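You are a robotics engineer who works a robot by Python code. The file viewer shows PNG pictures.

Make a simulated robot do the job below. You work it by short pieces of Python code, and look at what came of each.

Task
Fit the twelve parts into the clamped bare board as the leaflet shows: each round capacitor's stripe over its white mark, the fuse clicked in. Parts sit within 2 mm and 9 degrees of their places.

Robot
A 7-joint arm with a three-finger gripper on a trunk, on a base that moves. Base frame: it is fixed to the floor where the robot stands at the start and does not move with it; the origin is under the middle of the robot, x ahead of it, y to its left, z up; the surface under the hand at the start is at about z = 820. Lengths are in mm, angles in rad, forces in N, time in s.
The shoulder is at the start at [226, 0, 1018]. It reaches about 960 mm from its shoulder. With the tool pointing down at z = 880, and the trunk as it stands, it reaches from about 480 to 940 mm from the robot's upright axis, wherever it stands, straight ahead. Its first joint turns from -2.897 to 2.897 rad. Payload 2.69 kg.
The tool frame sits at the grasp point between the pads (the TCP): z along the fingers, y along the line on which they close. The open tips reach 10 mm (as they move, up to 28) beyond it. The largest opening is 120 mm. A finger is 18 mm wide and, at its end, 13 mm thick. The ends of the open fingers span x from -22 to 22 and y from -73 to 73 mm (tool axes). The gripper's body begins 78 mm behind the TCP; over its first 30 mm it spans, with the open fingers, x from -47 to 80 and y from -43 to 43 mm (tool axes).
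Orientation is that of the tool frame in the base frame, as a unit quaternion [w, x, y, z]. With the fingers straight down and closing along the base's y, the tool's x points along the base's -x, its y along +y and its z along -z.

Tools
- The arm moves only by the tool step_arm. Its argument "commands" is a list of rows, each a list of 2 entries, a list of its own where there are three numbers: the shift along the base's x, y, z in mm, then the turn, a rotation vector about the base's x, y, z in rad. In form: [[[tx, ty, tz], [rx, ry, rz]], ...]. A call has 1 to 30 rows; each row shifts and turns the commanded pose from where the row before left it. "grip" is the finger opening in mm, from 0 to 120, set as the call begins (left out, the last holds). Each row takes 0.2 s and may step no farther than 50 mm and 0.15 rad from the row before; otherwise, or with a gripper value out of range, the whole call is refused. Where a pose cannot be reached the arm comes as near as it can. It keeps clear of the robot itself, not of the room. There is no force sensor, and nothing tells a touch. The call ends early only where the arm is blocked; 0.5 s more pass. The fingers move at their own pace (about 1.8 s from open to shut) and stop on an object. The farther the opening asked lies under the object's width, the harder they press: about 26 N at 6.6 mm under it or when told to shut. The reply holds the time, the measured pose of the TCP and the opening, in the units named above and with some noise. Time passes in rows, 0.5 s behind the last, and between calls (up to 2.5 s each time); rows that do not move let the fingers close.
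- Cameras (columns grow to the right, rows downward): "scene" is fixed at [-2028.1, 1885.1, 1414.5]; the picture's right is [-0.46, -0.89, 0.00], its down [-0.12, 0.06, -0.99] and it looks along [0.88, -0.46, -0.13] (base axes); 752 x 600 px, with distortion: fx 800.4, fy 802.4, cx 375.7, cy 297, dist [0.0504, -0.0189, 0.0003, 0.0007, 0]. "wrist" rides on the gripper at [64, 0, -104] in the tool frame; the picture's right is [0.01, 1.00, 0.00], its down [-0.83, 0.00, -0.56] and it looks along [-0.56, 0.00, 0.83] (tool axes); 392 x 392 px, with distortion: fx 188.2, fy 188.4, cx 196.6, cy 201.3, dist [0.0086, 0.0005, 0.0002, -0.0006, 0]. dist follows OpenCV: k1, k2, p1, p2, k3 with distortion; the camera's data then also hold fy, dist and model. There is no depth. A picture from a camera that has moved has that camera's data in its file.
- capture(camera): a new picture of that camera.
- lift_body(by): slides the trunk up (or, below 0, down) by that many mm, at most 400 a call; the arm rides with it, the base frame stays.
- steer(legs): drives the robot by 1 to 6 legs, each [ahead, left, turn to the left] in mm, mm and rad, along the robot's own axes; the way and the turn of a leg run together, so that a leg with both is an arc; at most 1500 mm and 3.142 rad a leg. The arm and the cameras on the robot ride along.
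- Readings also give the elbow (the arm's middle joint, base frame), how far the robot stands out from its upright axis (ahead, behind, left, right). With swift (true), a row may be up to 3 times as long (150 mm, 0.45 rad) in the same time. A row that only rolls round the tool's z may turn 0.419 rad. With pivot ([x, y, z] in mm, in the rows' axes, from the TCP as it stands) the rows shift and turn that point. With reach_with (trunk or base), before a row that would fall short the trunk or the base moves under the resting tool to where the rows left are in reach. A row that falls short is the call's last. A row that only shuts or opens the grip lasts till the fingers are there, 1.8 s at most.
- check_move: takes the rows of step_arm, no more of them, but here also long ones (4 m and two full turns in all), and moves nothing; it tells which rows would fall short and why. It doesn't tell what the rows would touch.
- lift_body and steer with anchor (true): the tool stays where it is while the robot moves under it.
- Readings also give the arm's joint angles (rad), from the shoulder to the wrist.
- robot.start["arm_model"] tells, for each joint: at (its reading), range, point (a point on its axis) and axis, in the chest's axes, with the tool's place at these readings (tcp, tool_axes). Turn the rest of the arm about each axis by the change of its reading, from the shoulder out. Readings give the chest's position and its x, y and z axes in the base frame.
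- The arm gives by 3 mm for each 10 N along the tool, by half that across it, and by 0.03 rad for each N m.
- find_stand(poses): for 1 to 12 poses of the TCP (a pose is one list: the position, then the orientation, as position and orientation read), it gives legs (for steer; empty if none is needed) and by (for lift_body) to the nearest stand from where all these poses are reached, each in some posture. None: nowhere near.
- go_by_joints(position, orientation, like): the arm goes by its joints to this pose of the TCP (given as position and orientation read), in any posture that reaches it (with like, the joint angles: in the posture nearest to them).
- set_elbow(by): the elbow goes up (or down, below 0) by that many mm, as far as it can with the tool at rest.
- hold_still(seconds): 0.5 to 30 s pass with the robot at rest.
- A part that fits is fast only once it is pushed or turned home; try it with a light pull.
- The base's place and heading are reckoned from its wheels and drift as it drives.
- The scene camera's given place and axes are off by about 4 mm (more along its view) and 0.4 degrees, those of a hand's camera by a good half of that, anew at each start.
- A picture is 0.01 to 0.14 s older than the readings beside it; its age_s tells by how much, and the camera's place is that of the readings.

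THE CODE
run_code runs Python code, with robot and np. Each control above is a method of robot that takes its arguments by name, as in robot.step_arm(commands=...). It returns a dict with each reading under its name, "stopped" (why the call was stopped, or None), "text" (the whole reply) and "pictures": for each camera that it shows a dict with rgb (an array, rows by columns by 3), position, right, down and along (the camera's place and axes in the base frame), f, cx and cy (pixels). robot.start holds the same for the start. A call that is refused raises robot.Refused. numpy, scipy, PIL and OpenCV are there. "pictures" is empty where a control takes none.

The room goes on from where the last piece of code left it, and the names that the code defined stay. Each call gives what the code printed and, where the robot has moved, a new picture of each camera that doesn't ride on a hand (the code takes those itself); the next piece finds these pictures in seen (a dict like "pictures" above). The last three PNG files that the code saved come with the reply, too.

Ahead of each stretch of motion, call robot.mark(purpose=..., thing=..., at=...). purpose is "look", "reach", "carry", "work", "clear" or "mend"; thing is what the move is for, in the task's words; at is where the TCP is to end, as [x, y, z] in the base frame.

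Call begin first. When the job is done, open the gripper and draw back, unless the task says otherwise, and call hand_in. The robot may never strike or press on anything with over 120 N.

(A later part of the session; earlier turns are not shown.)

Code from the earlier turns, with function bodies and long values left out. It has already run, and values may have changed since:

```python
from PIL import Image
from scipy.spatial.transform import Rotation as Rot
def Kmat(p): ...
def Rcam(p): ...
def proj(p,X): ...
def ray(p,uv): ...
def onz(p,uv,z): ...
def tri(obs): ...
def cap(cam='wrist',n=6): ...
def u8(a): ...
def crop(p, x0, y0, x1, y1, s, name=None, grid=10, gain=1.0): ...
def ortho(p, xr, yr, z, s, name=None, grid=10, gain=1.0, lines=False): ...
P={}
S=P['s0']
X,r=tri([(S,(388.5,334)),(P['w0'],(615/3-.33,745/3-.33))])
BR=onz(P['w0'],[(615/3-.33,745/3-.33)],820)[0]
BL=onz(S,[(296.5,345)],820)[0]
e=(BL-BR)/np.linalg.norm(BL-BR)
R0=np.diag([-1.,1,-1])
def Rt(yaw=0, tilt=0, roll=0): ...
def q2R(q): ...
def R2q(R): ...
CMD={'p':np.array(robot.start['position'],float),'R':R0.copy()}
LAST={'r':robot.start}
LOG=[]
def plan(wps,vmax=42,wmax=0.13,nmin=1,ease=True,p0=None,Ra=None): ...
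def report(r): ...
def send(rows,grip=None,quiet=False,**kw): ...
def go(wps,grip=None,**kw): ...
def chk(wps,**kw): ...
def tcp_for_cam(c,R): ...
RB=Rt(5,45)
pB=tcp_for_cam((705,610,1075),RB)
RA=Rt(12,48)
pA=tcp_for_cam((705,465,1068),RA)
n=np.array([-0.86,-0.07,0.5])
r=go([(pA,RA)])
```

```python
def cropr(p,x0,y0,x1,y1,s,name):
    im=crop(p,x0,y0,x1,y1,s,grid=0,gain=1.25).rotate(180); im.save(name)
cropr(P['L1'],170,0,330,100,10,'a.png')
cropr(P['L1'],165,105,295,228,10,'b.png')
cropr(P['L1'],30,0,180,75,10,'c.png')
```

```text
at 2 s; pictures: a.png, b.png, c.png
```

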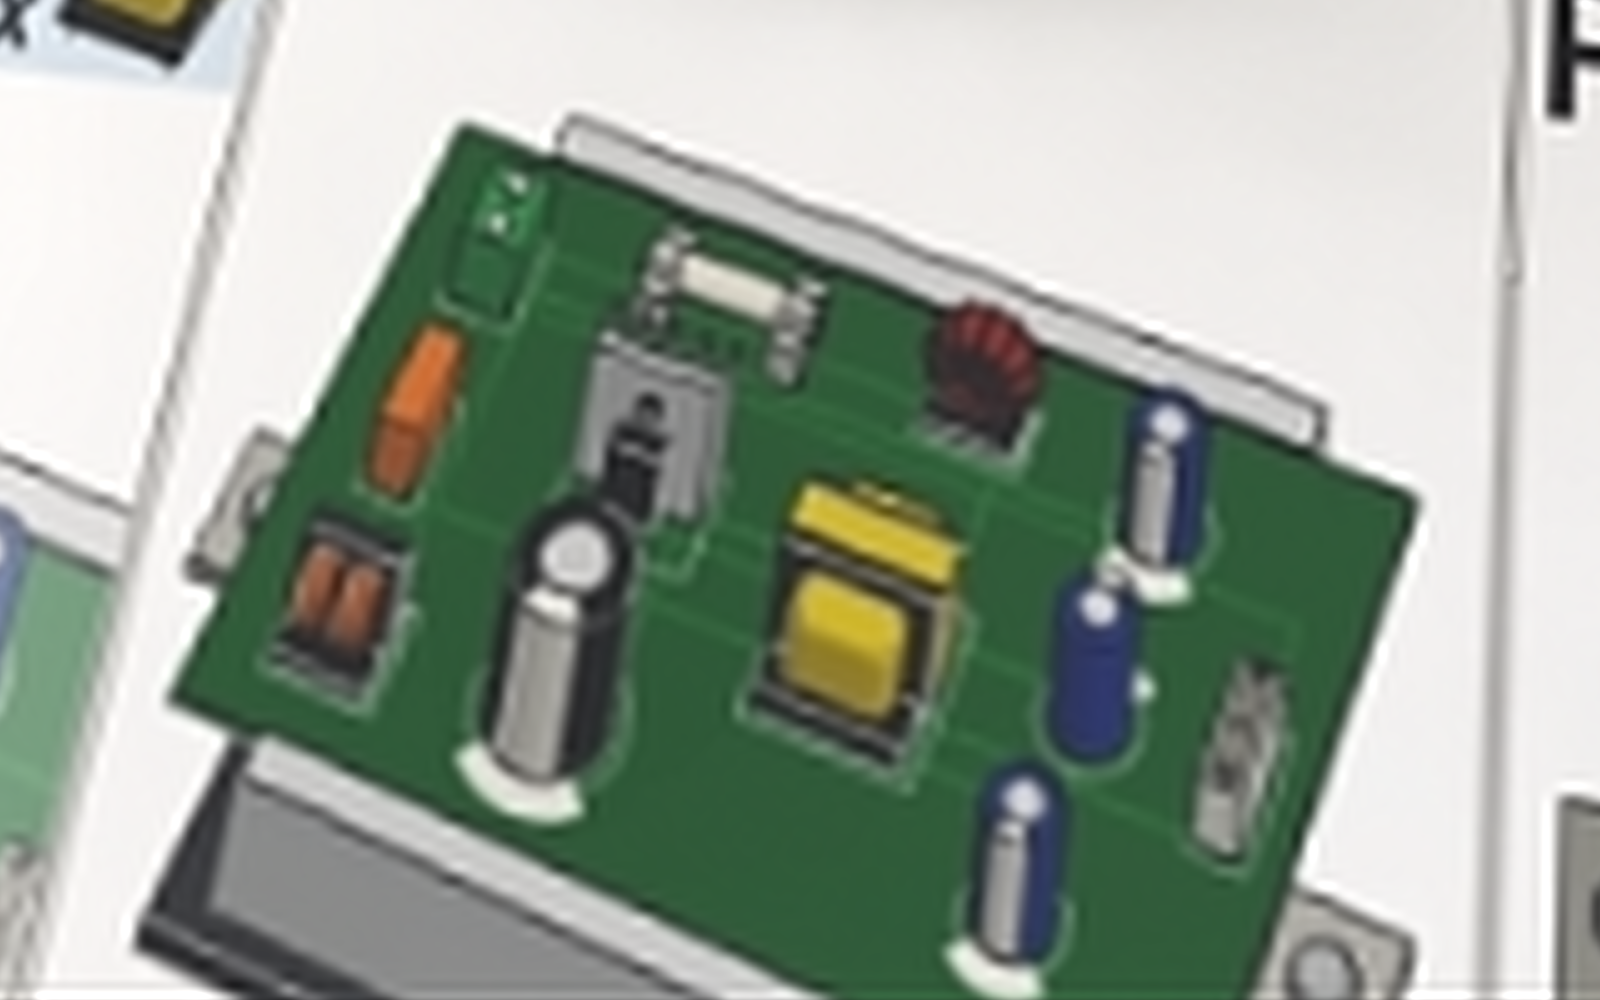

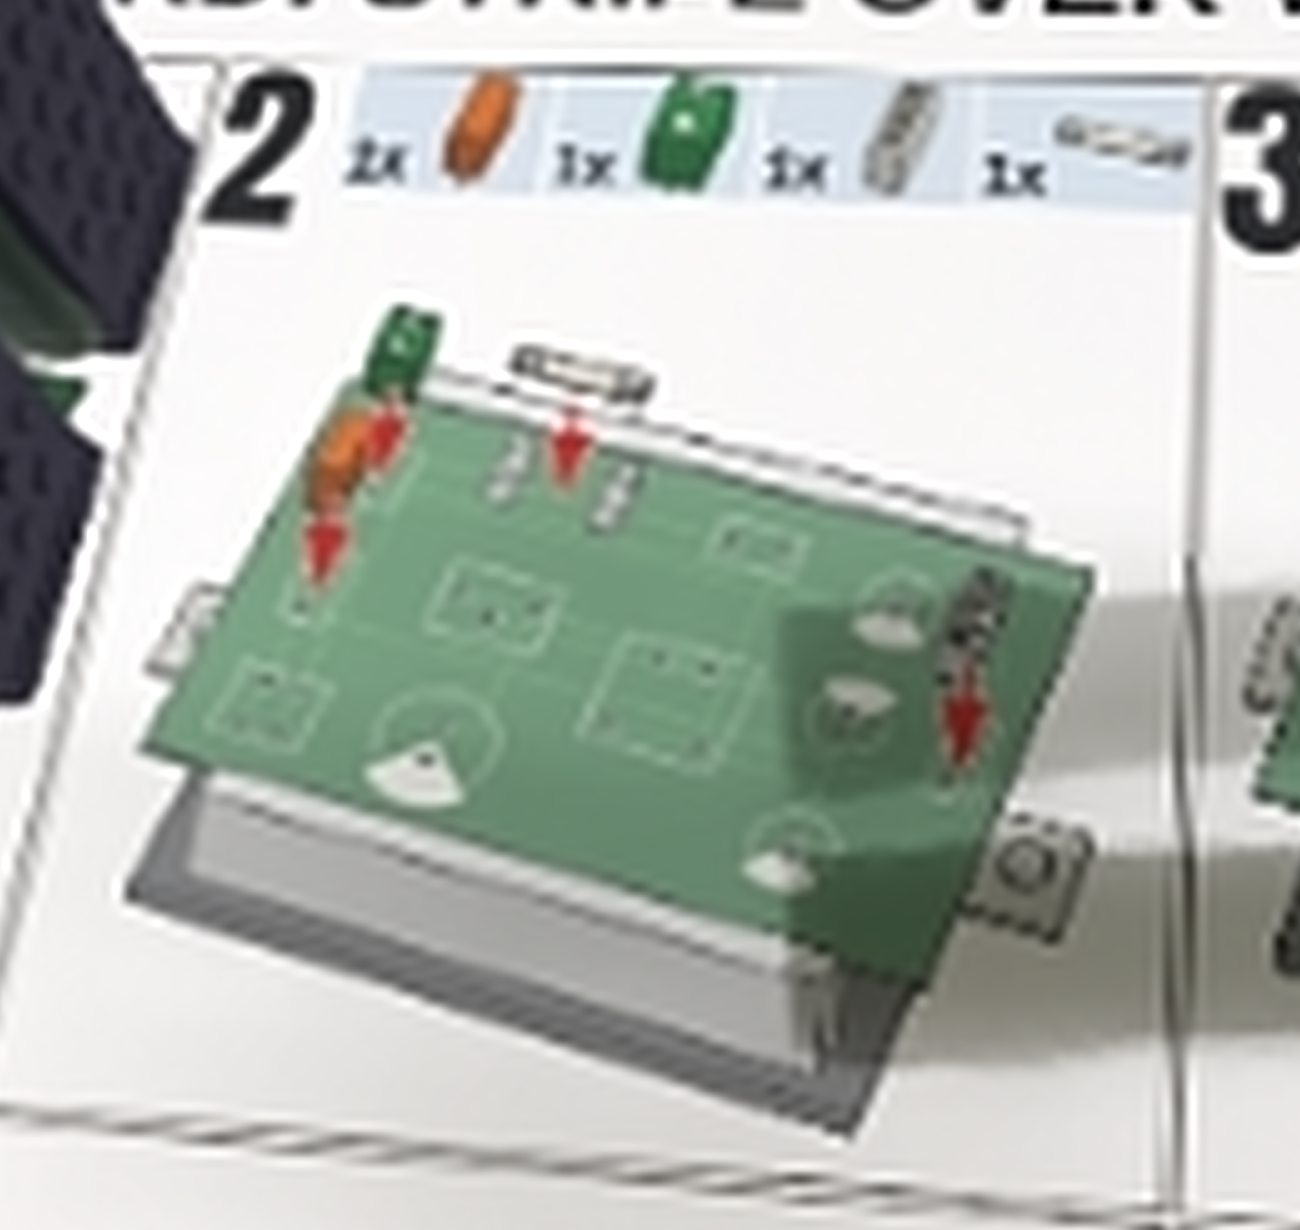

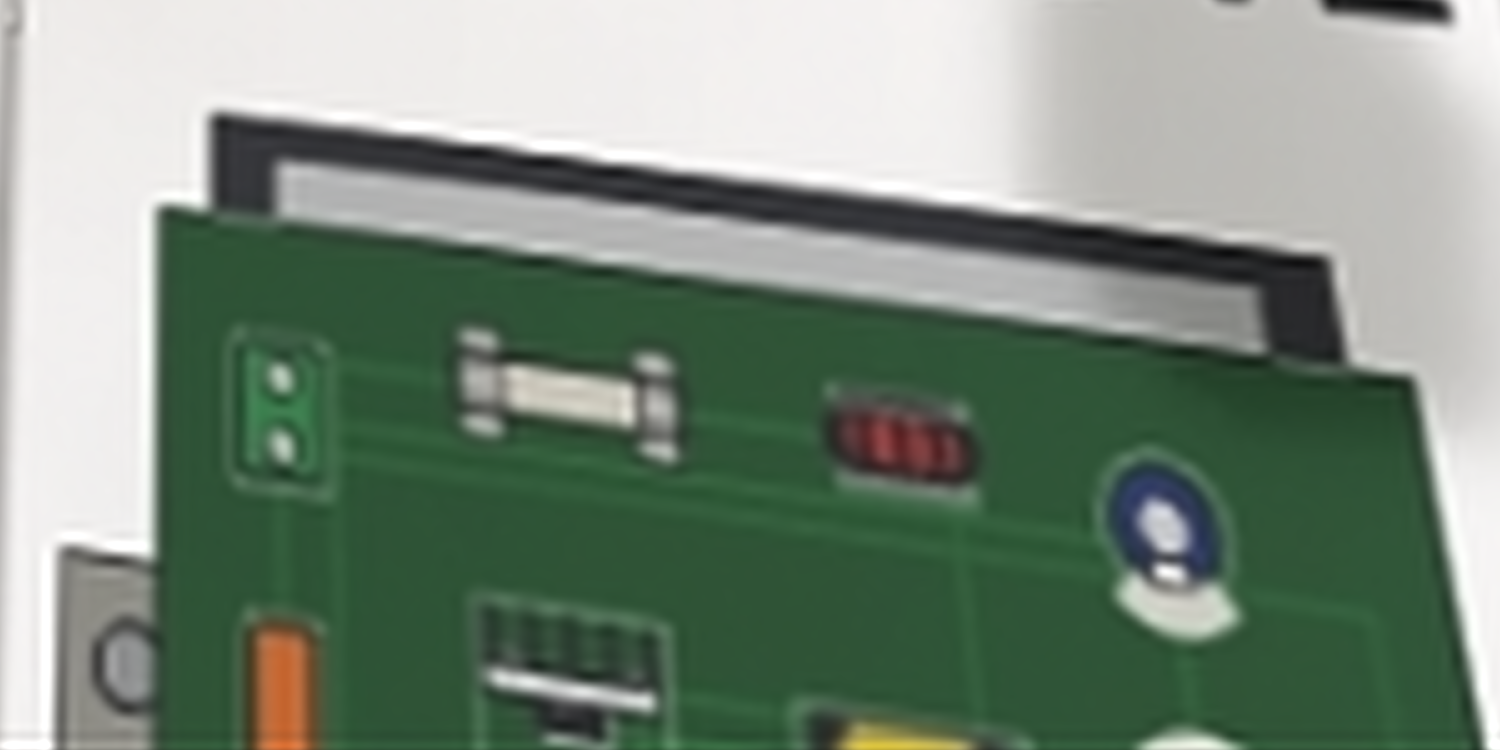

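```python
L1=P['L1'];W0=P['w0']
A,r=tri([(W0,(262.5,288)),(L1,(164,54.5))]);print(A,r)
B,r=tri([(W0,(217,289.5)),(L1,(38.5,37.2))]);print(B,r)
nn=np.cross(A-B,BR-B);nn/=np.linalg.norm(nn);print(nn)
cropr(P['L1'],40,100,175,225,10,'a.png')
cropr(P['L1'],295,0,392,130,10,'b.png')
S1=cap('scene',20);P['s1']=S1
crop(S1,450,315,520,345,22,'c.png',gain=1.3)
```

```text
[870.53339258 465.91488541 903.03496716] [array([-0.12,  0.18]), array([ 0.34, -0.45])]
[872.60261999 359.82054857 907.2408063 ] [array([-0.27,  0.79]), array([ 0.47, -2.27])]
[-8.91806651e-01  5.41403712e-04  4.52416405e-01]
at 2 s; pictures: a.png, b.png, c.png
```

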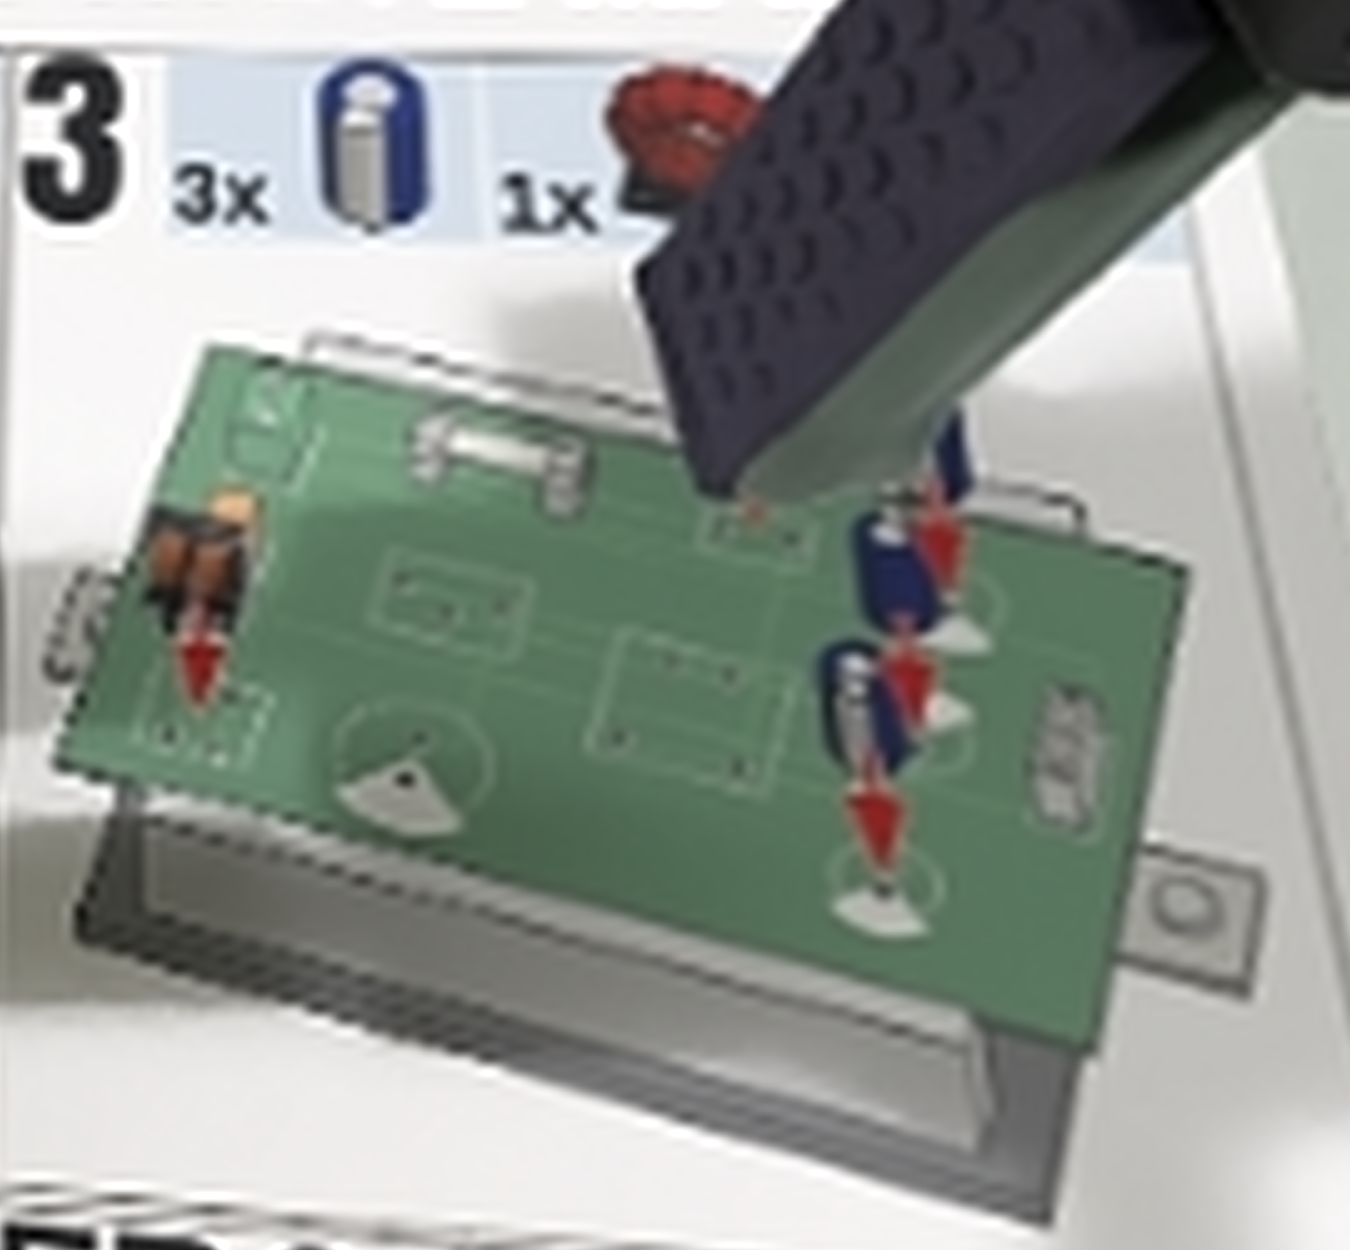

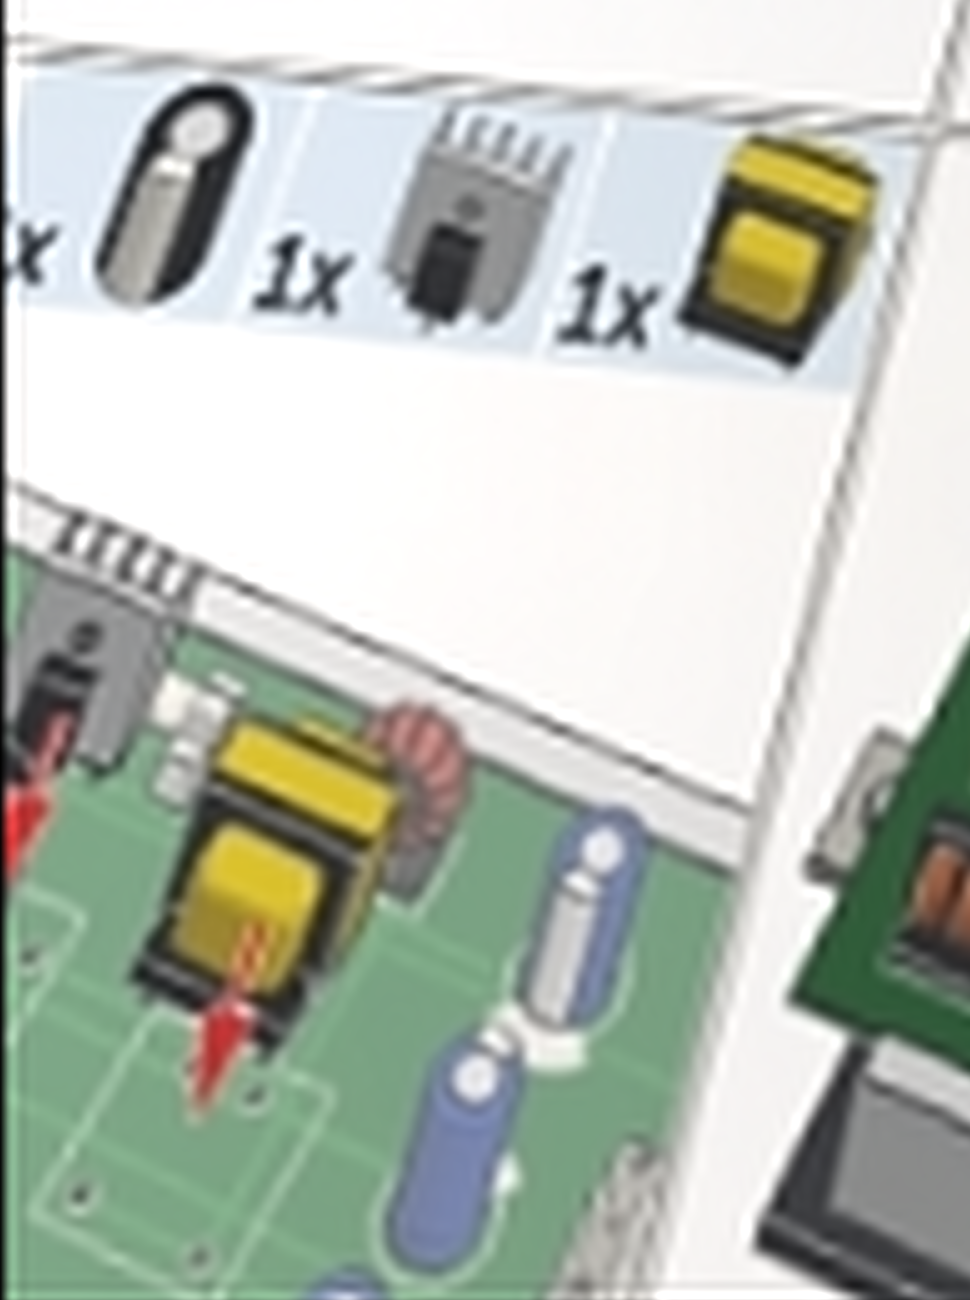

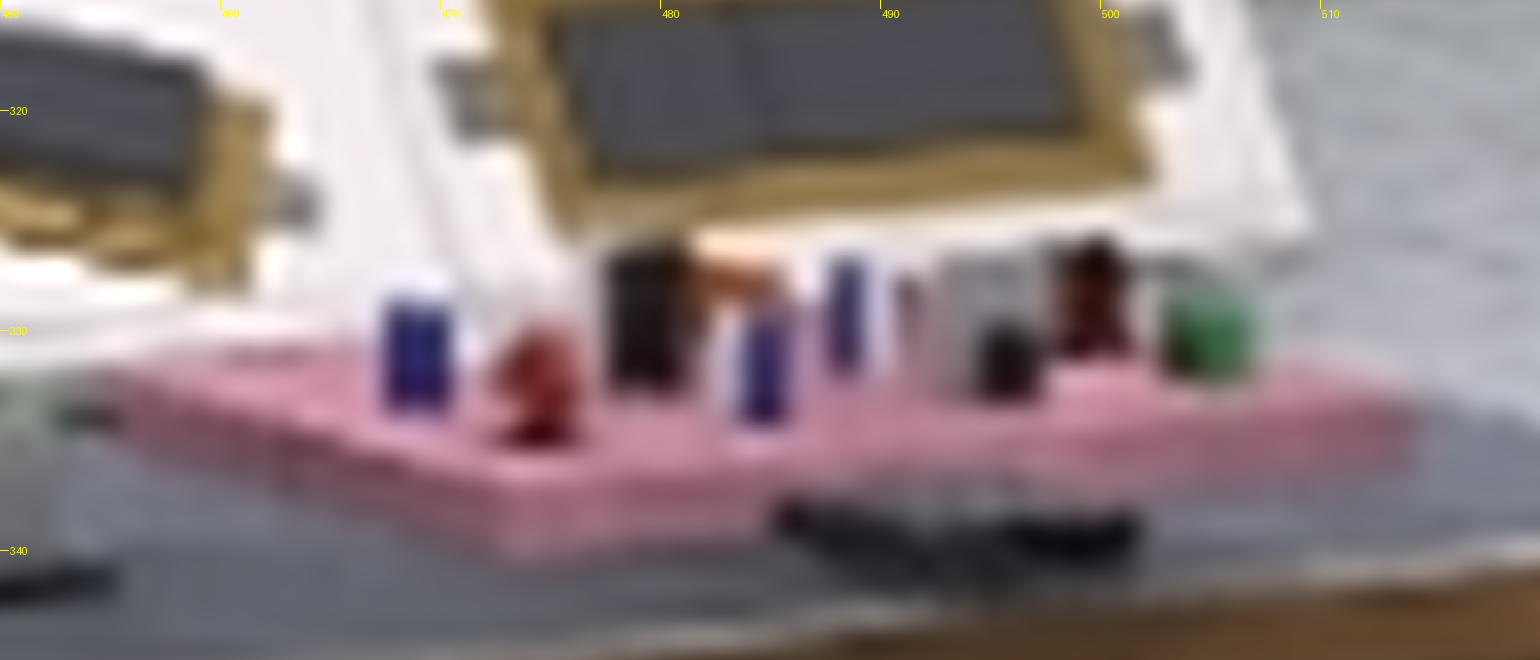

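```python
crop(S1,200,320,300,375,15,'a.png',gain=1.3)
crop(S1,0,380,150,560,7,'b.png',gain=1.1)
crop(S1,500,280,752,400,6,'c.png',gain=1.3)
print(onz(S1,[(232,344.5)],820))
```

```text
[[917.10791258 983.72398348 820.        ]]
at 2 s; pictures: a.png, b.png, c.png
```

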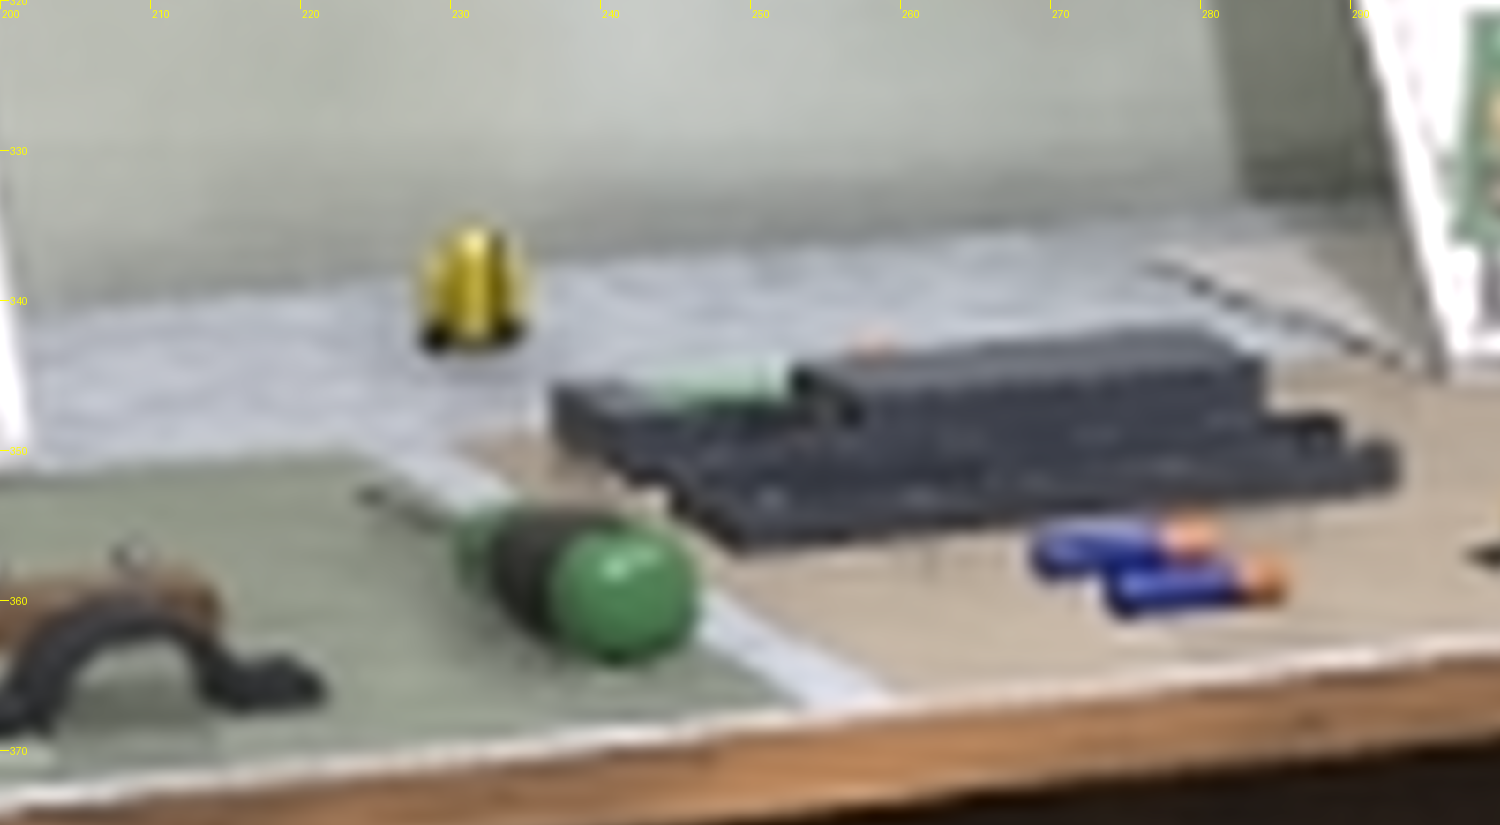

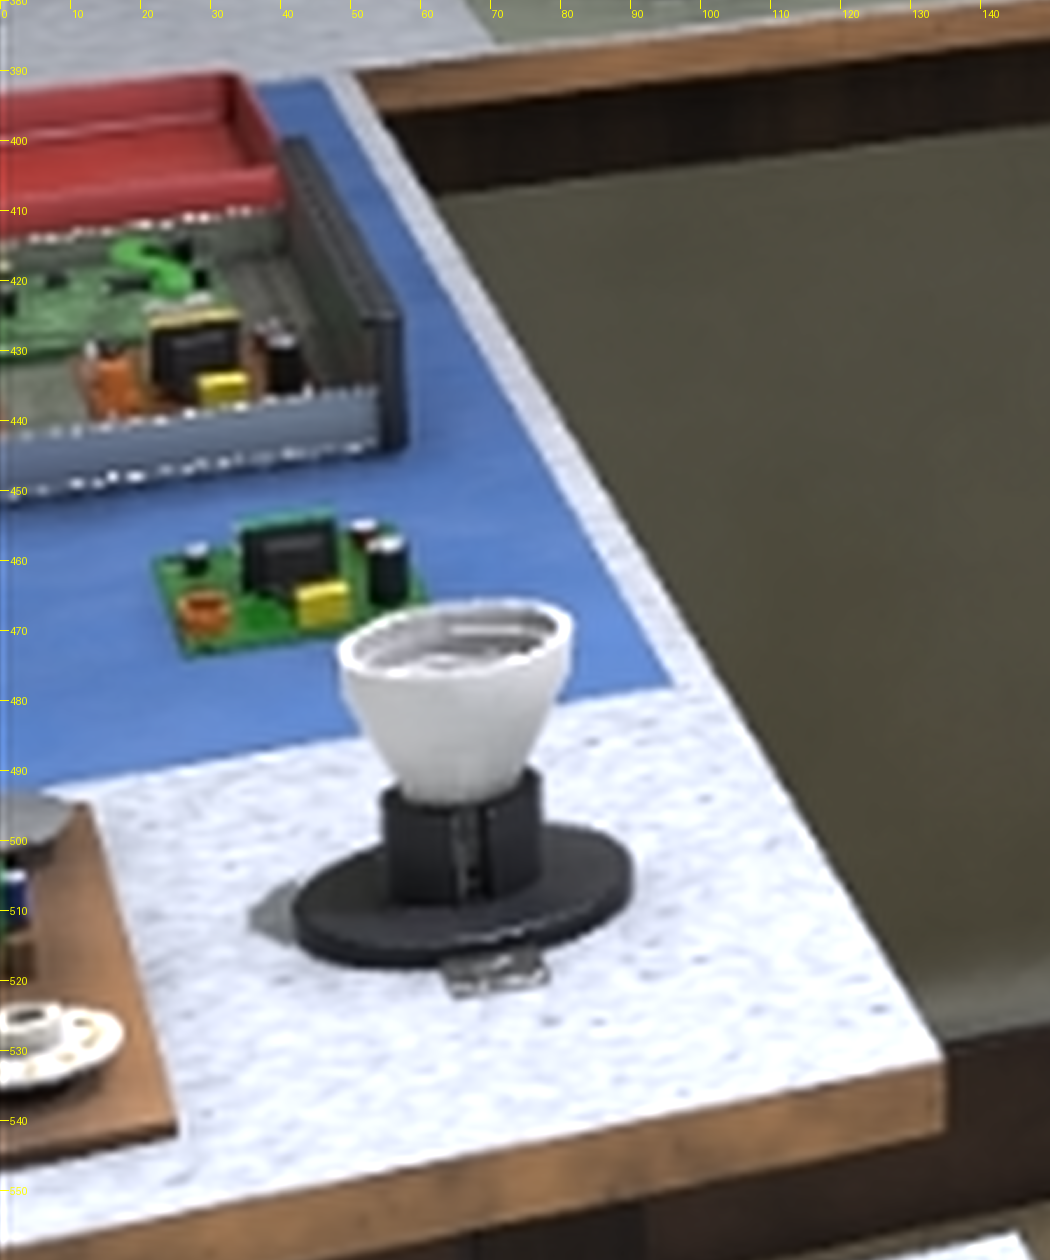

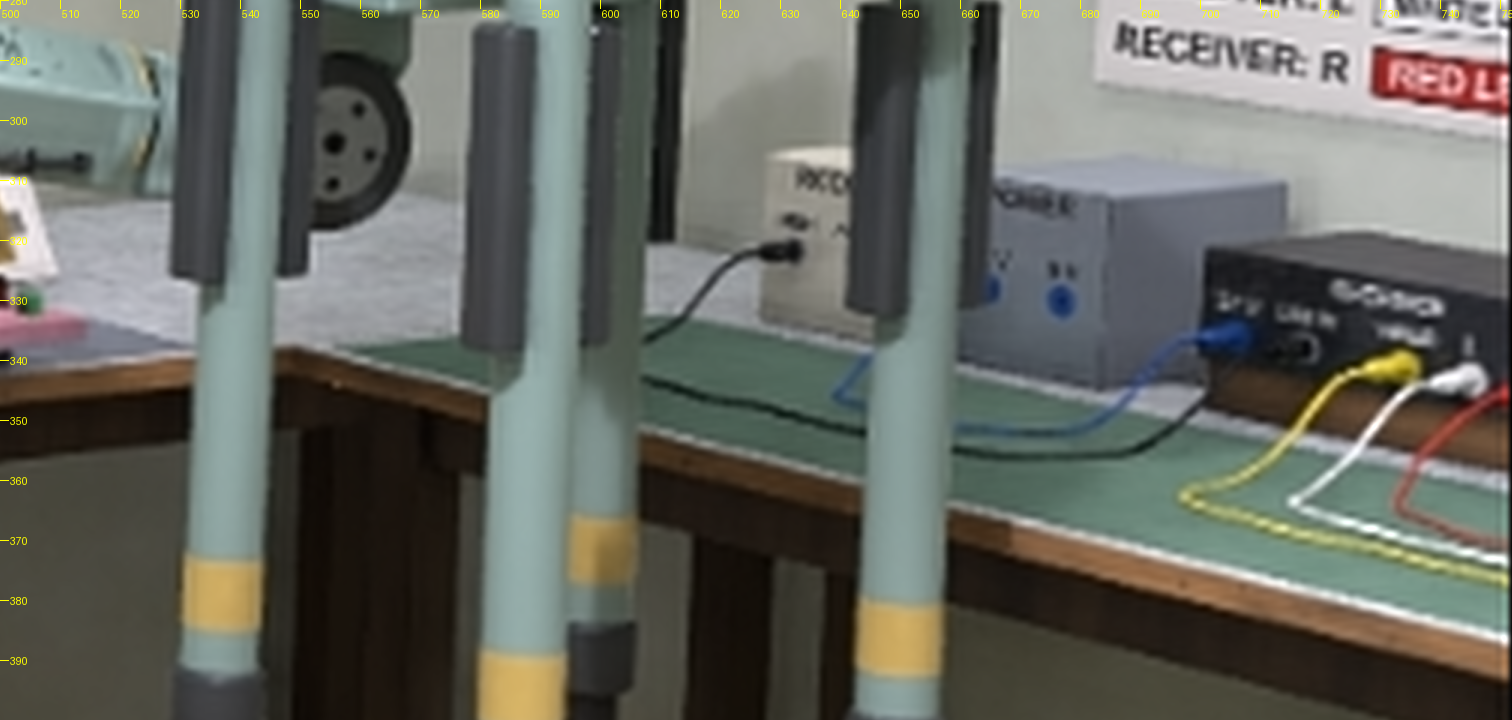

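```python
R_=Rt(4,40); p_=np.array([830,425,968.])
chk([(p_,R_)])
robot.mark(purpose='look',thing='leaflet',at=[float(x) for x in p_])
r=go([(p_,R_)])
P['L2']=cap('wrist',10)
Image.fromarray(u8(P['L2']['rgb'][::-1,::-1])).resize((1176,1176),Image.LANCZOS).save('a.png')
def cropr(p,x0,y0,x1,y1,s,name,gain=1.0):
    im=crop(p,x0,y0,x1,y1,s,grid=0,gain=gain).rotate(180); im.save(name)
cropr(P['L2'],100,50,260,160,10,'b.png',1.15)
cropr(P['L2'],250,40,392,160,10,'c.png',1.15)
```

```text
every row is in reach
t 3.6 pos [827.6, 424.1, 968.3] err [-2.4 -0.9  0.3] rot err deg [ 0.04 -0.02 -0.08] gap 120.0 stop None
  q [-1.339, 1.602, 1.241, 1.239, -1.52, -1.194, 0.042] elbow [339.5, 343.1, 1037.9] base [1.3, -1.2, -0.001] chest [126.0, 0.9, 1015.2]
at 4 s; pictures: scene, a.png, b.png, c.png
```

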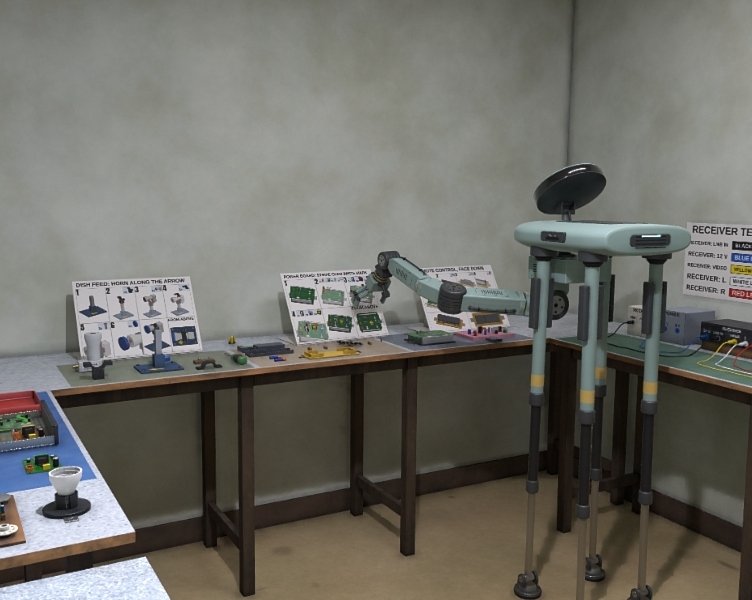

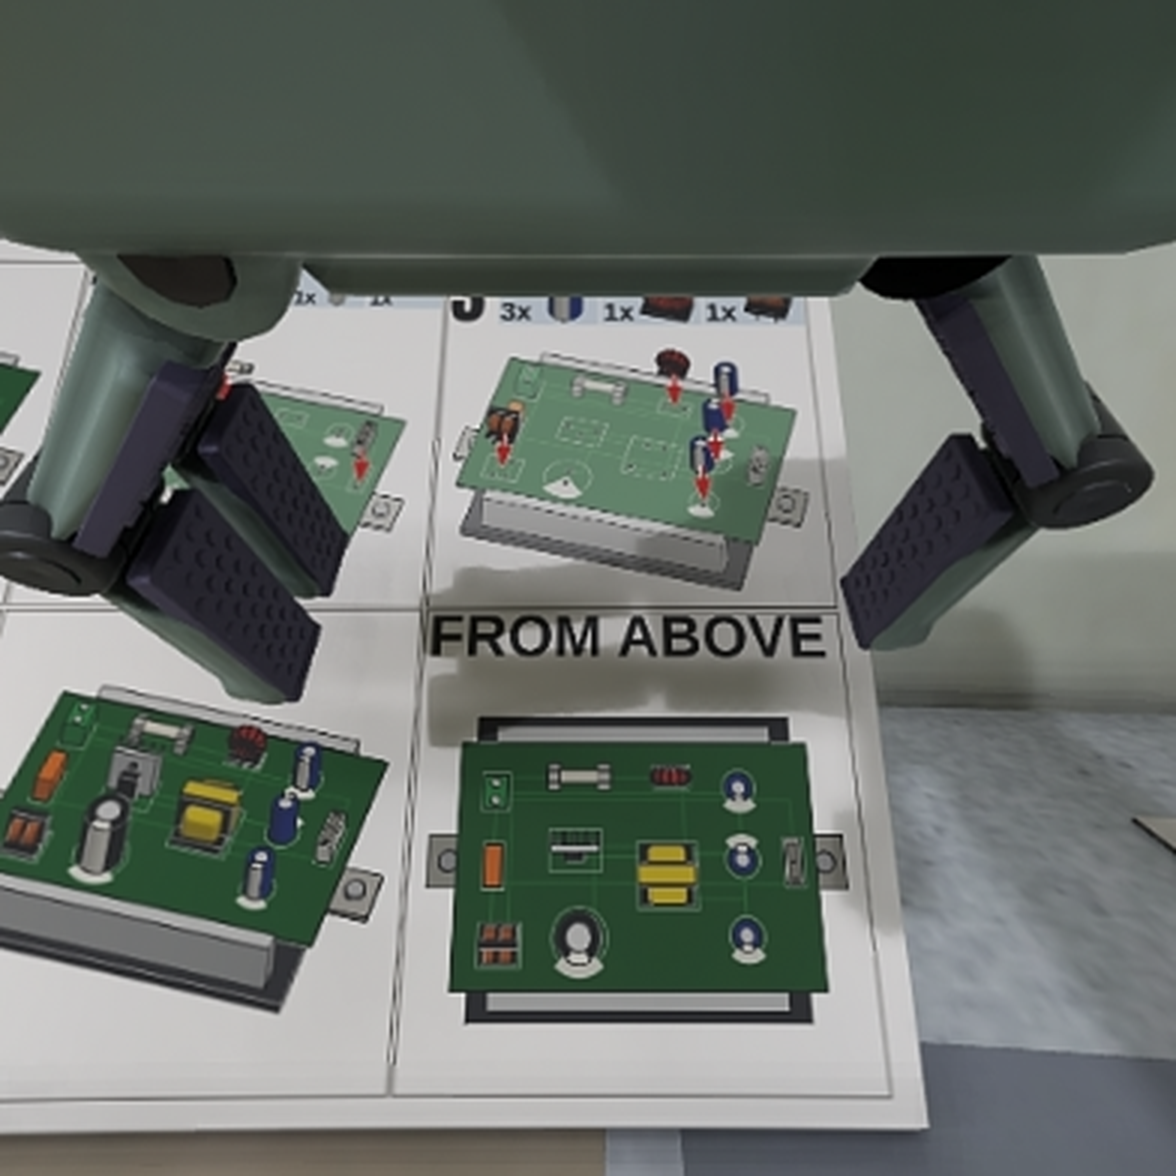

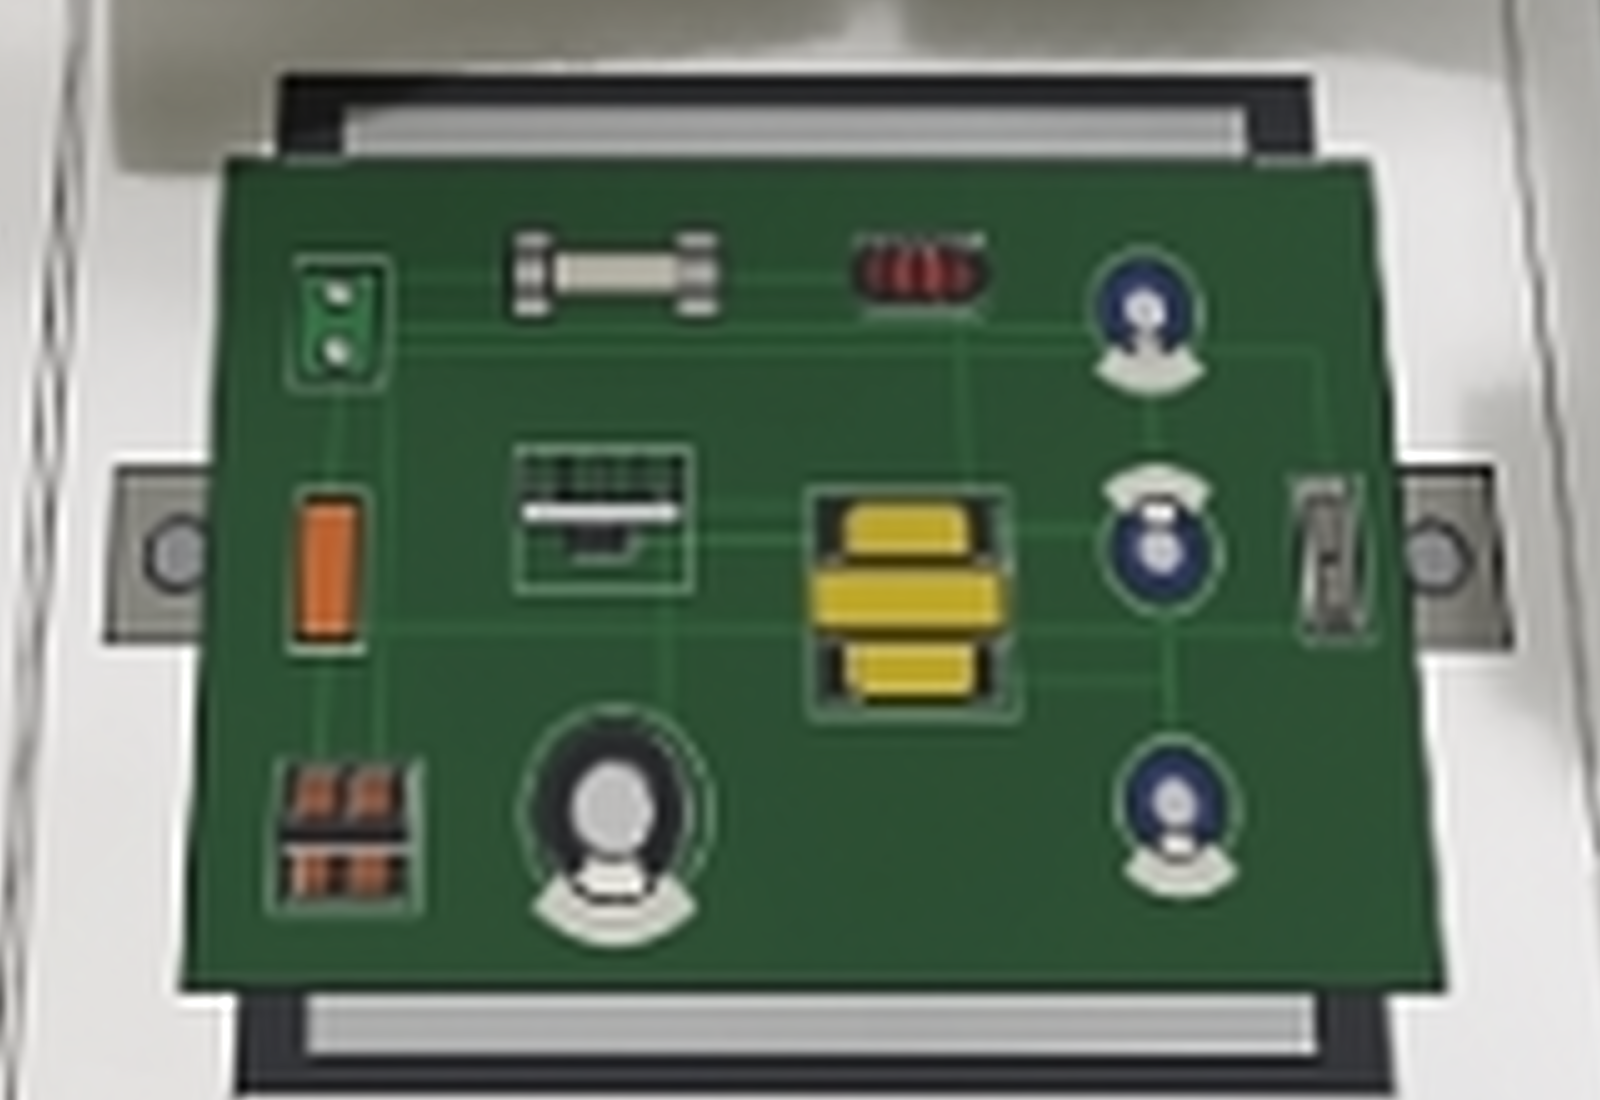

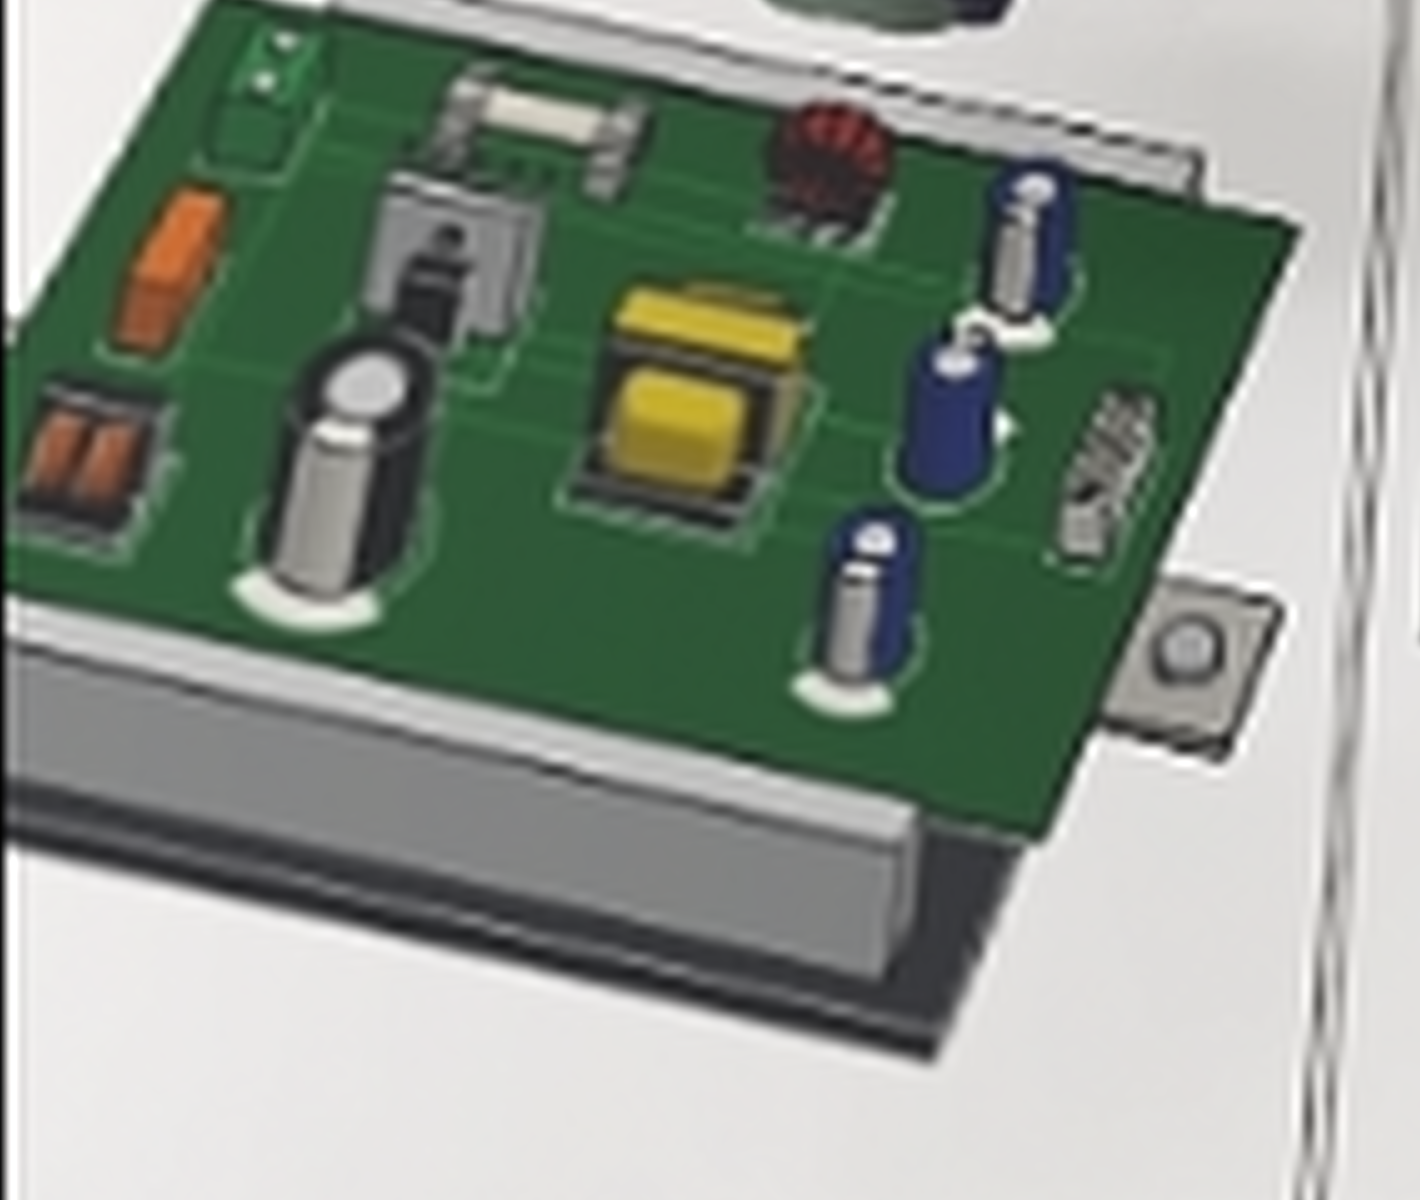

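```python
R_=Rt(0,0); p_=np.array([680,238,903.])
chk([(p_,R_)])
robot.mark(purpose='look',thing='bare board',at=[float(x) for x in p_])
r=go([(p_,R_)])
def snap(name,n=10):
    q=cap('wrist',n); q['cmd_p']=CMD['p'].copy(); q['cmd_R']=CMD['R'].copy(); q['read']={k:v for k,v in LAST['r'].items() if k!='pictures'}
    P[name]=q; return q
B1=snap('B1')
crop(B1,0,0,392,300,4,'a.png',grid=20)
ortho(B1,(585,735),(135,345),850,7,'b.png')
print({k:B1[k] for k in ['position','right','down','along']})
```

```text
every row is in reach
t 5.7 pos [680.2, 239.5, 903.0] err [0.2 1.5 0. ] rot err deg [ 0.34 -0.   -0.11] gap 120.0 stop None
  q [-1.351, 1.728, 1.395, 1.707, -1.749, -1.723, -0.38] elbow [338.2, 340.4, 1075.6] base [1.3, -1.2, -0.001] chest [126.0, 0.8, 1015.7]
{'position': array([ 615.9,  237.4, 1008.3]), 'right': array([-0.0015,  1.    ,  0.0031]), 'down': array([ 8.305e-01, -5.000e-04,  5.570e-01]), 'along': array([ 0.5571,  0.0034, -0.8304])}
at 6 s; pictures: scene, a.png, b.png
```

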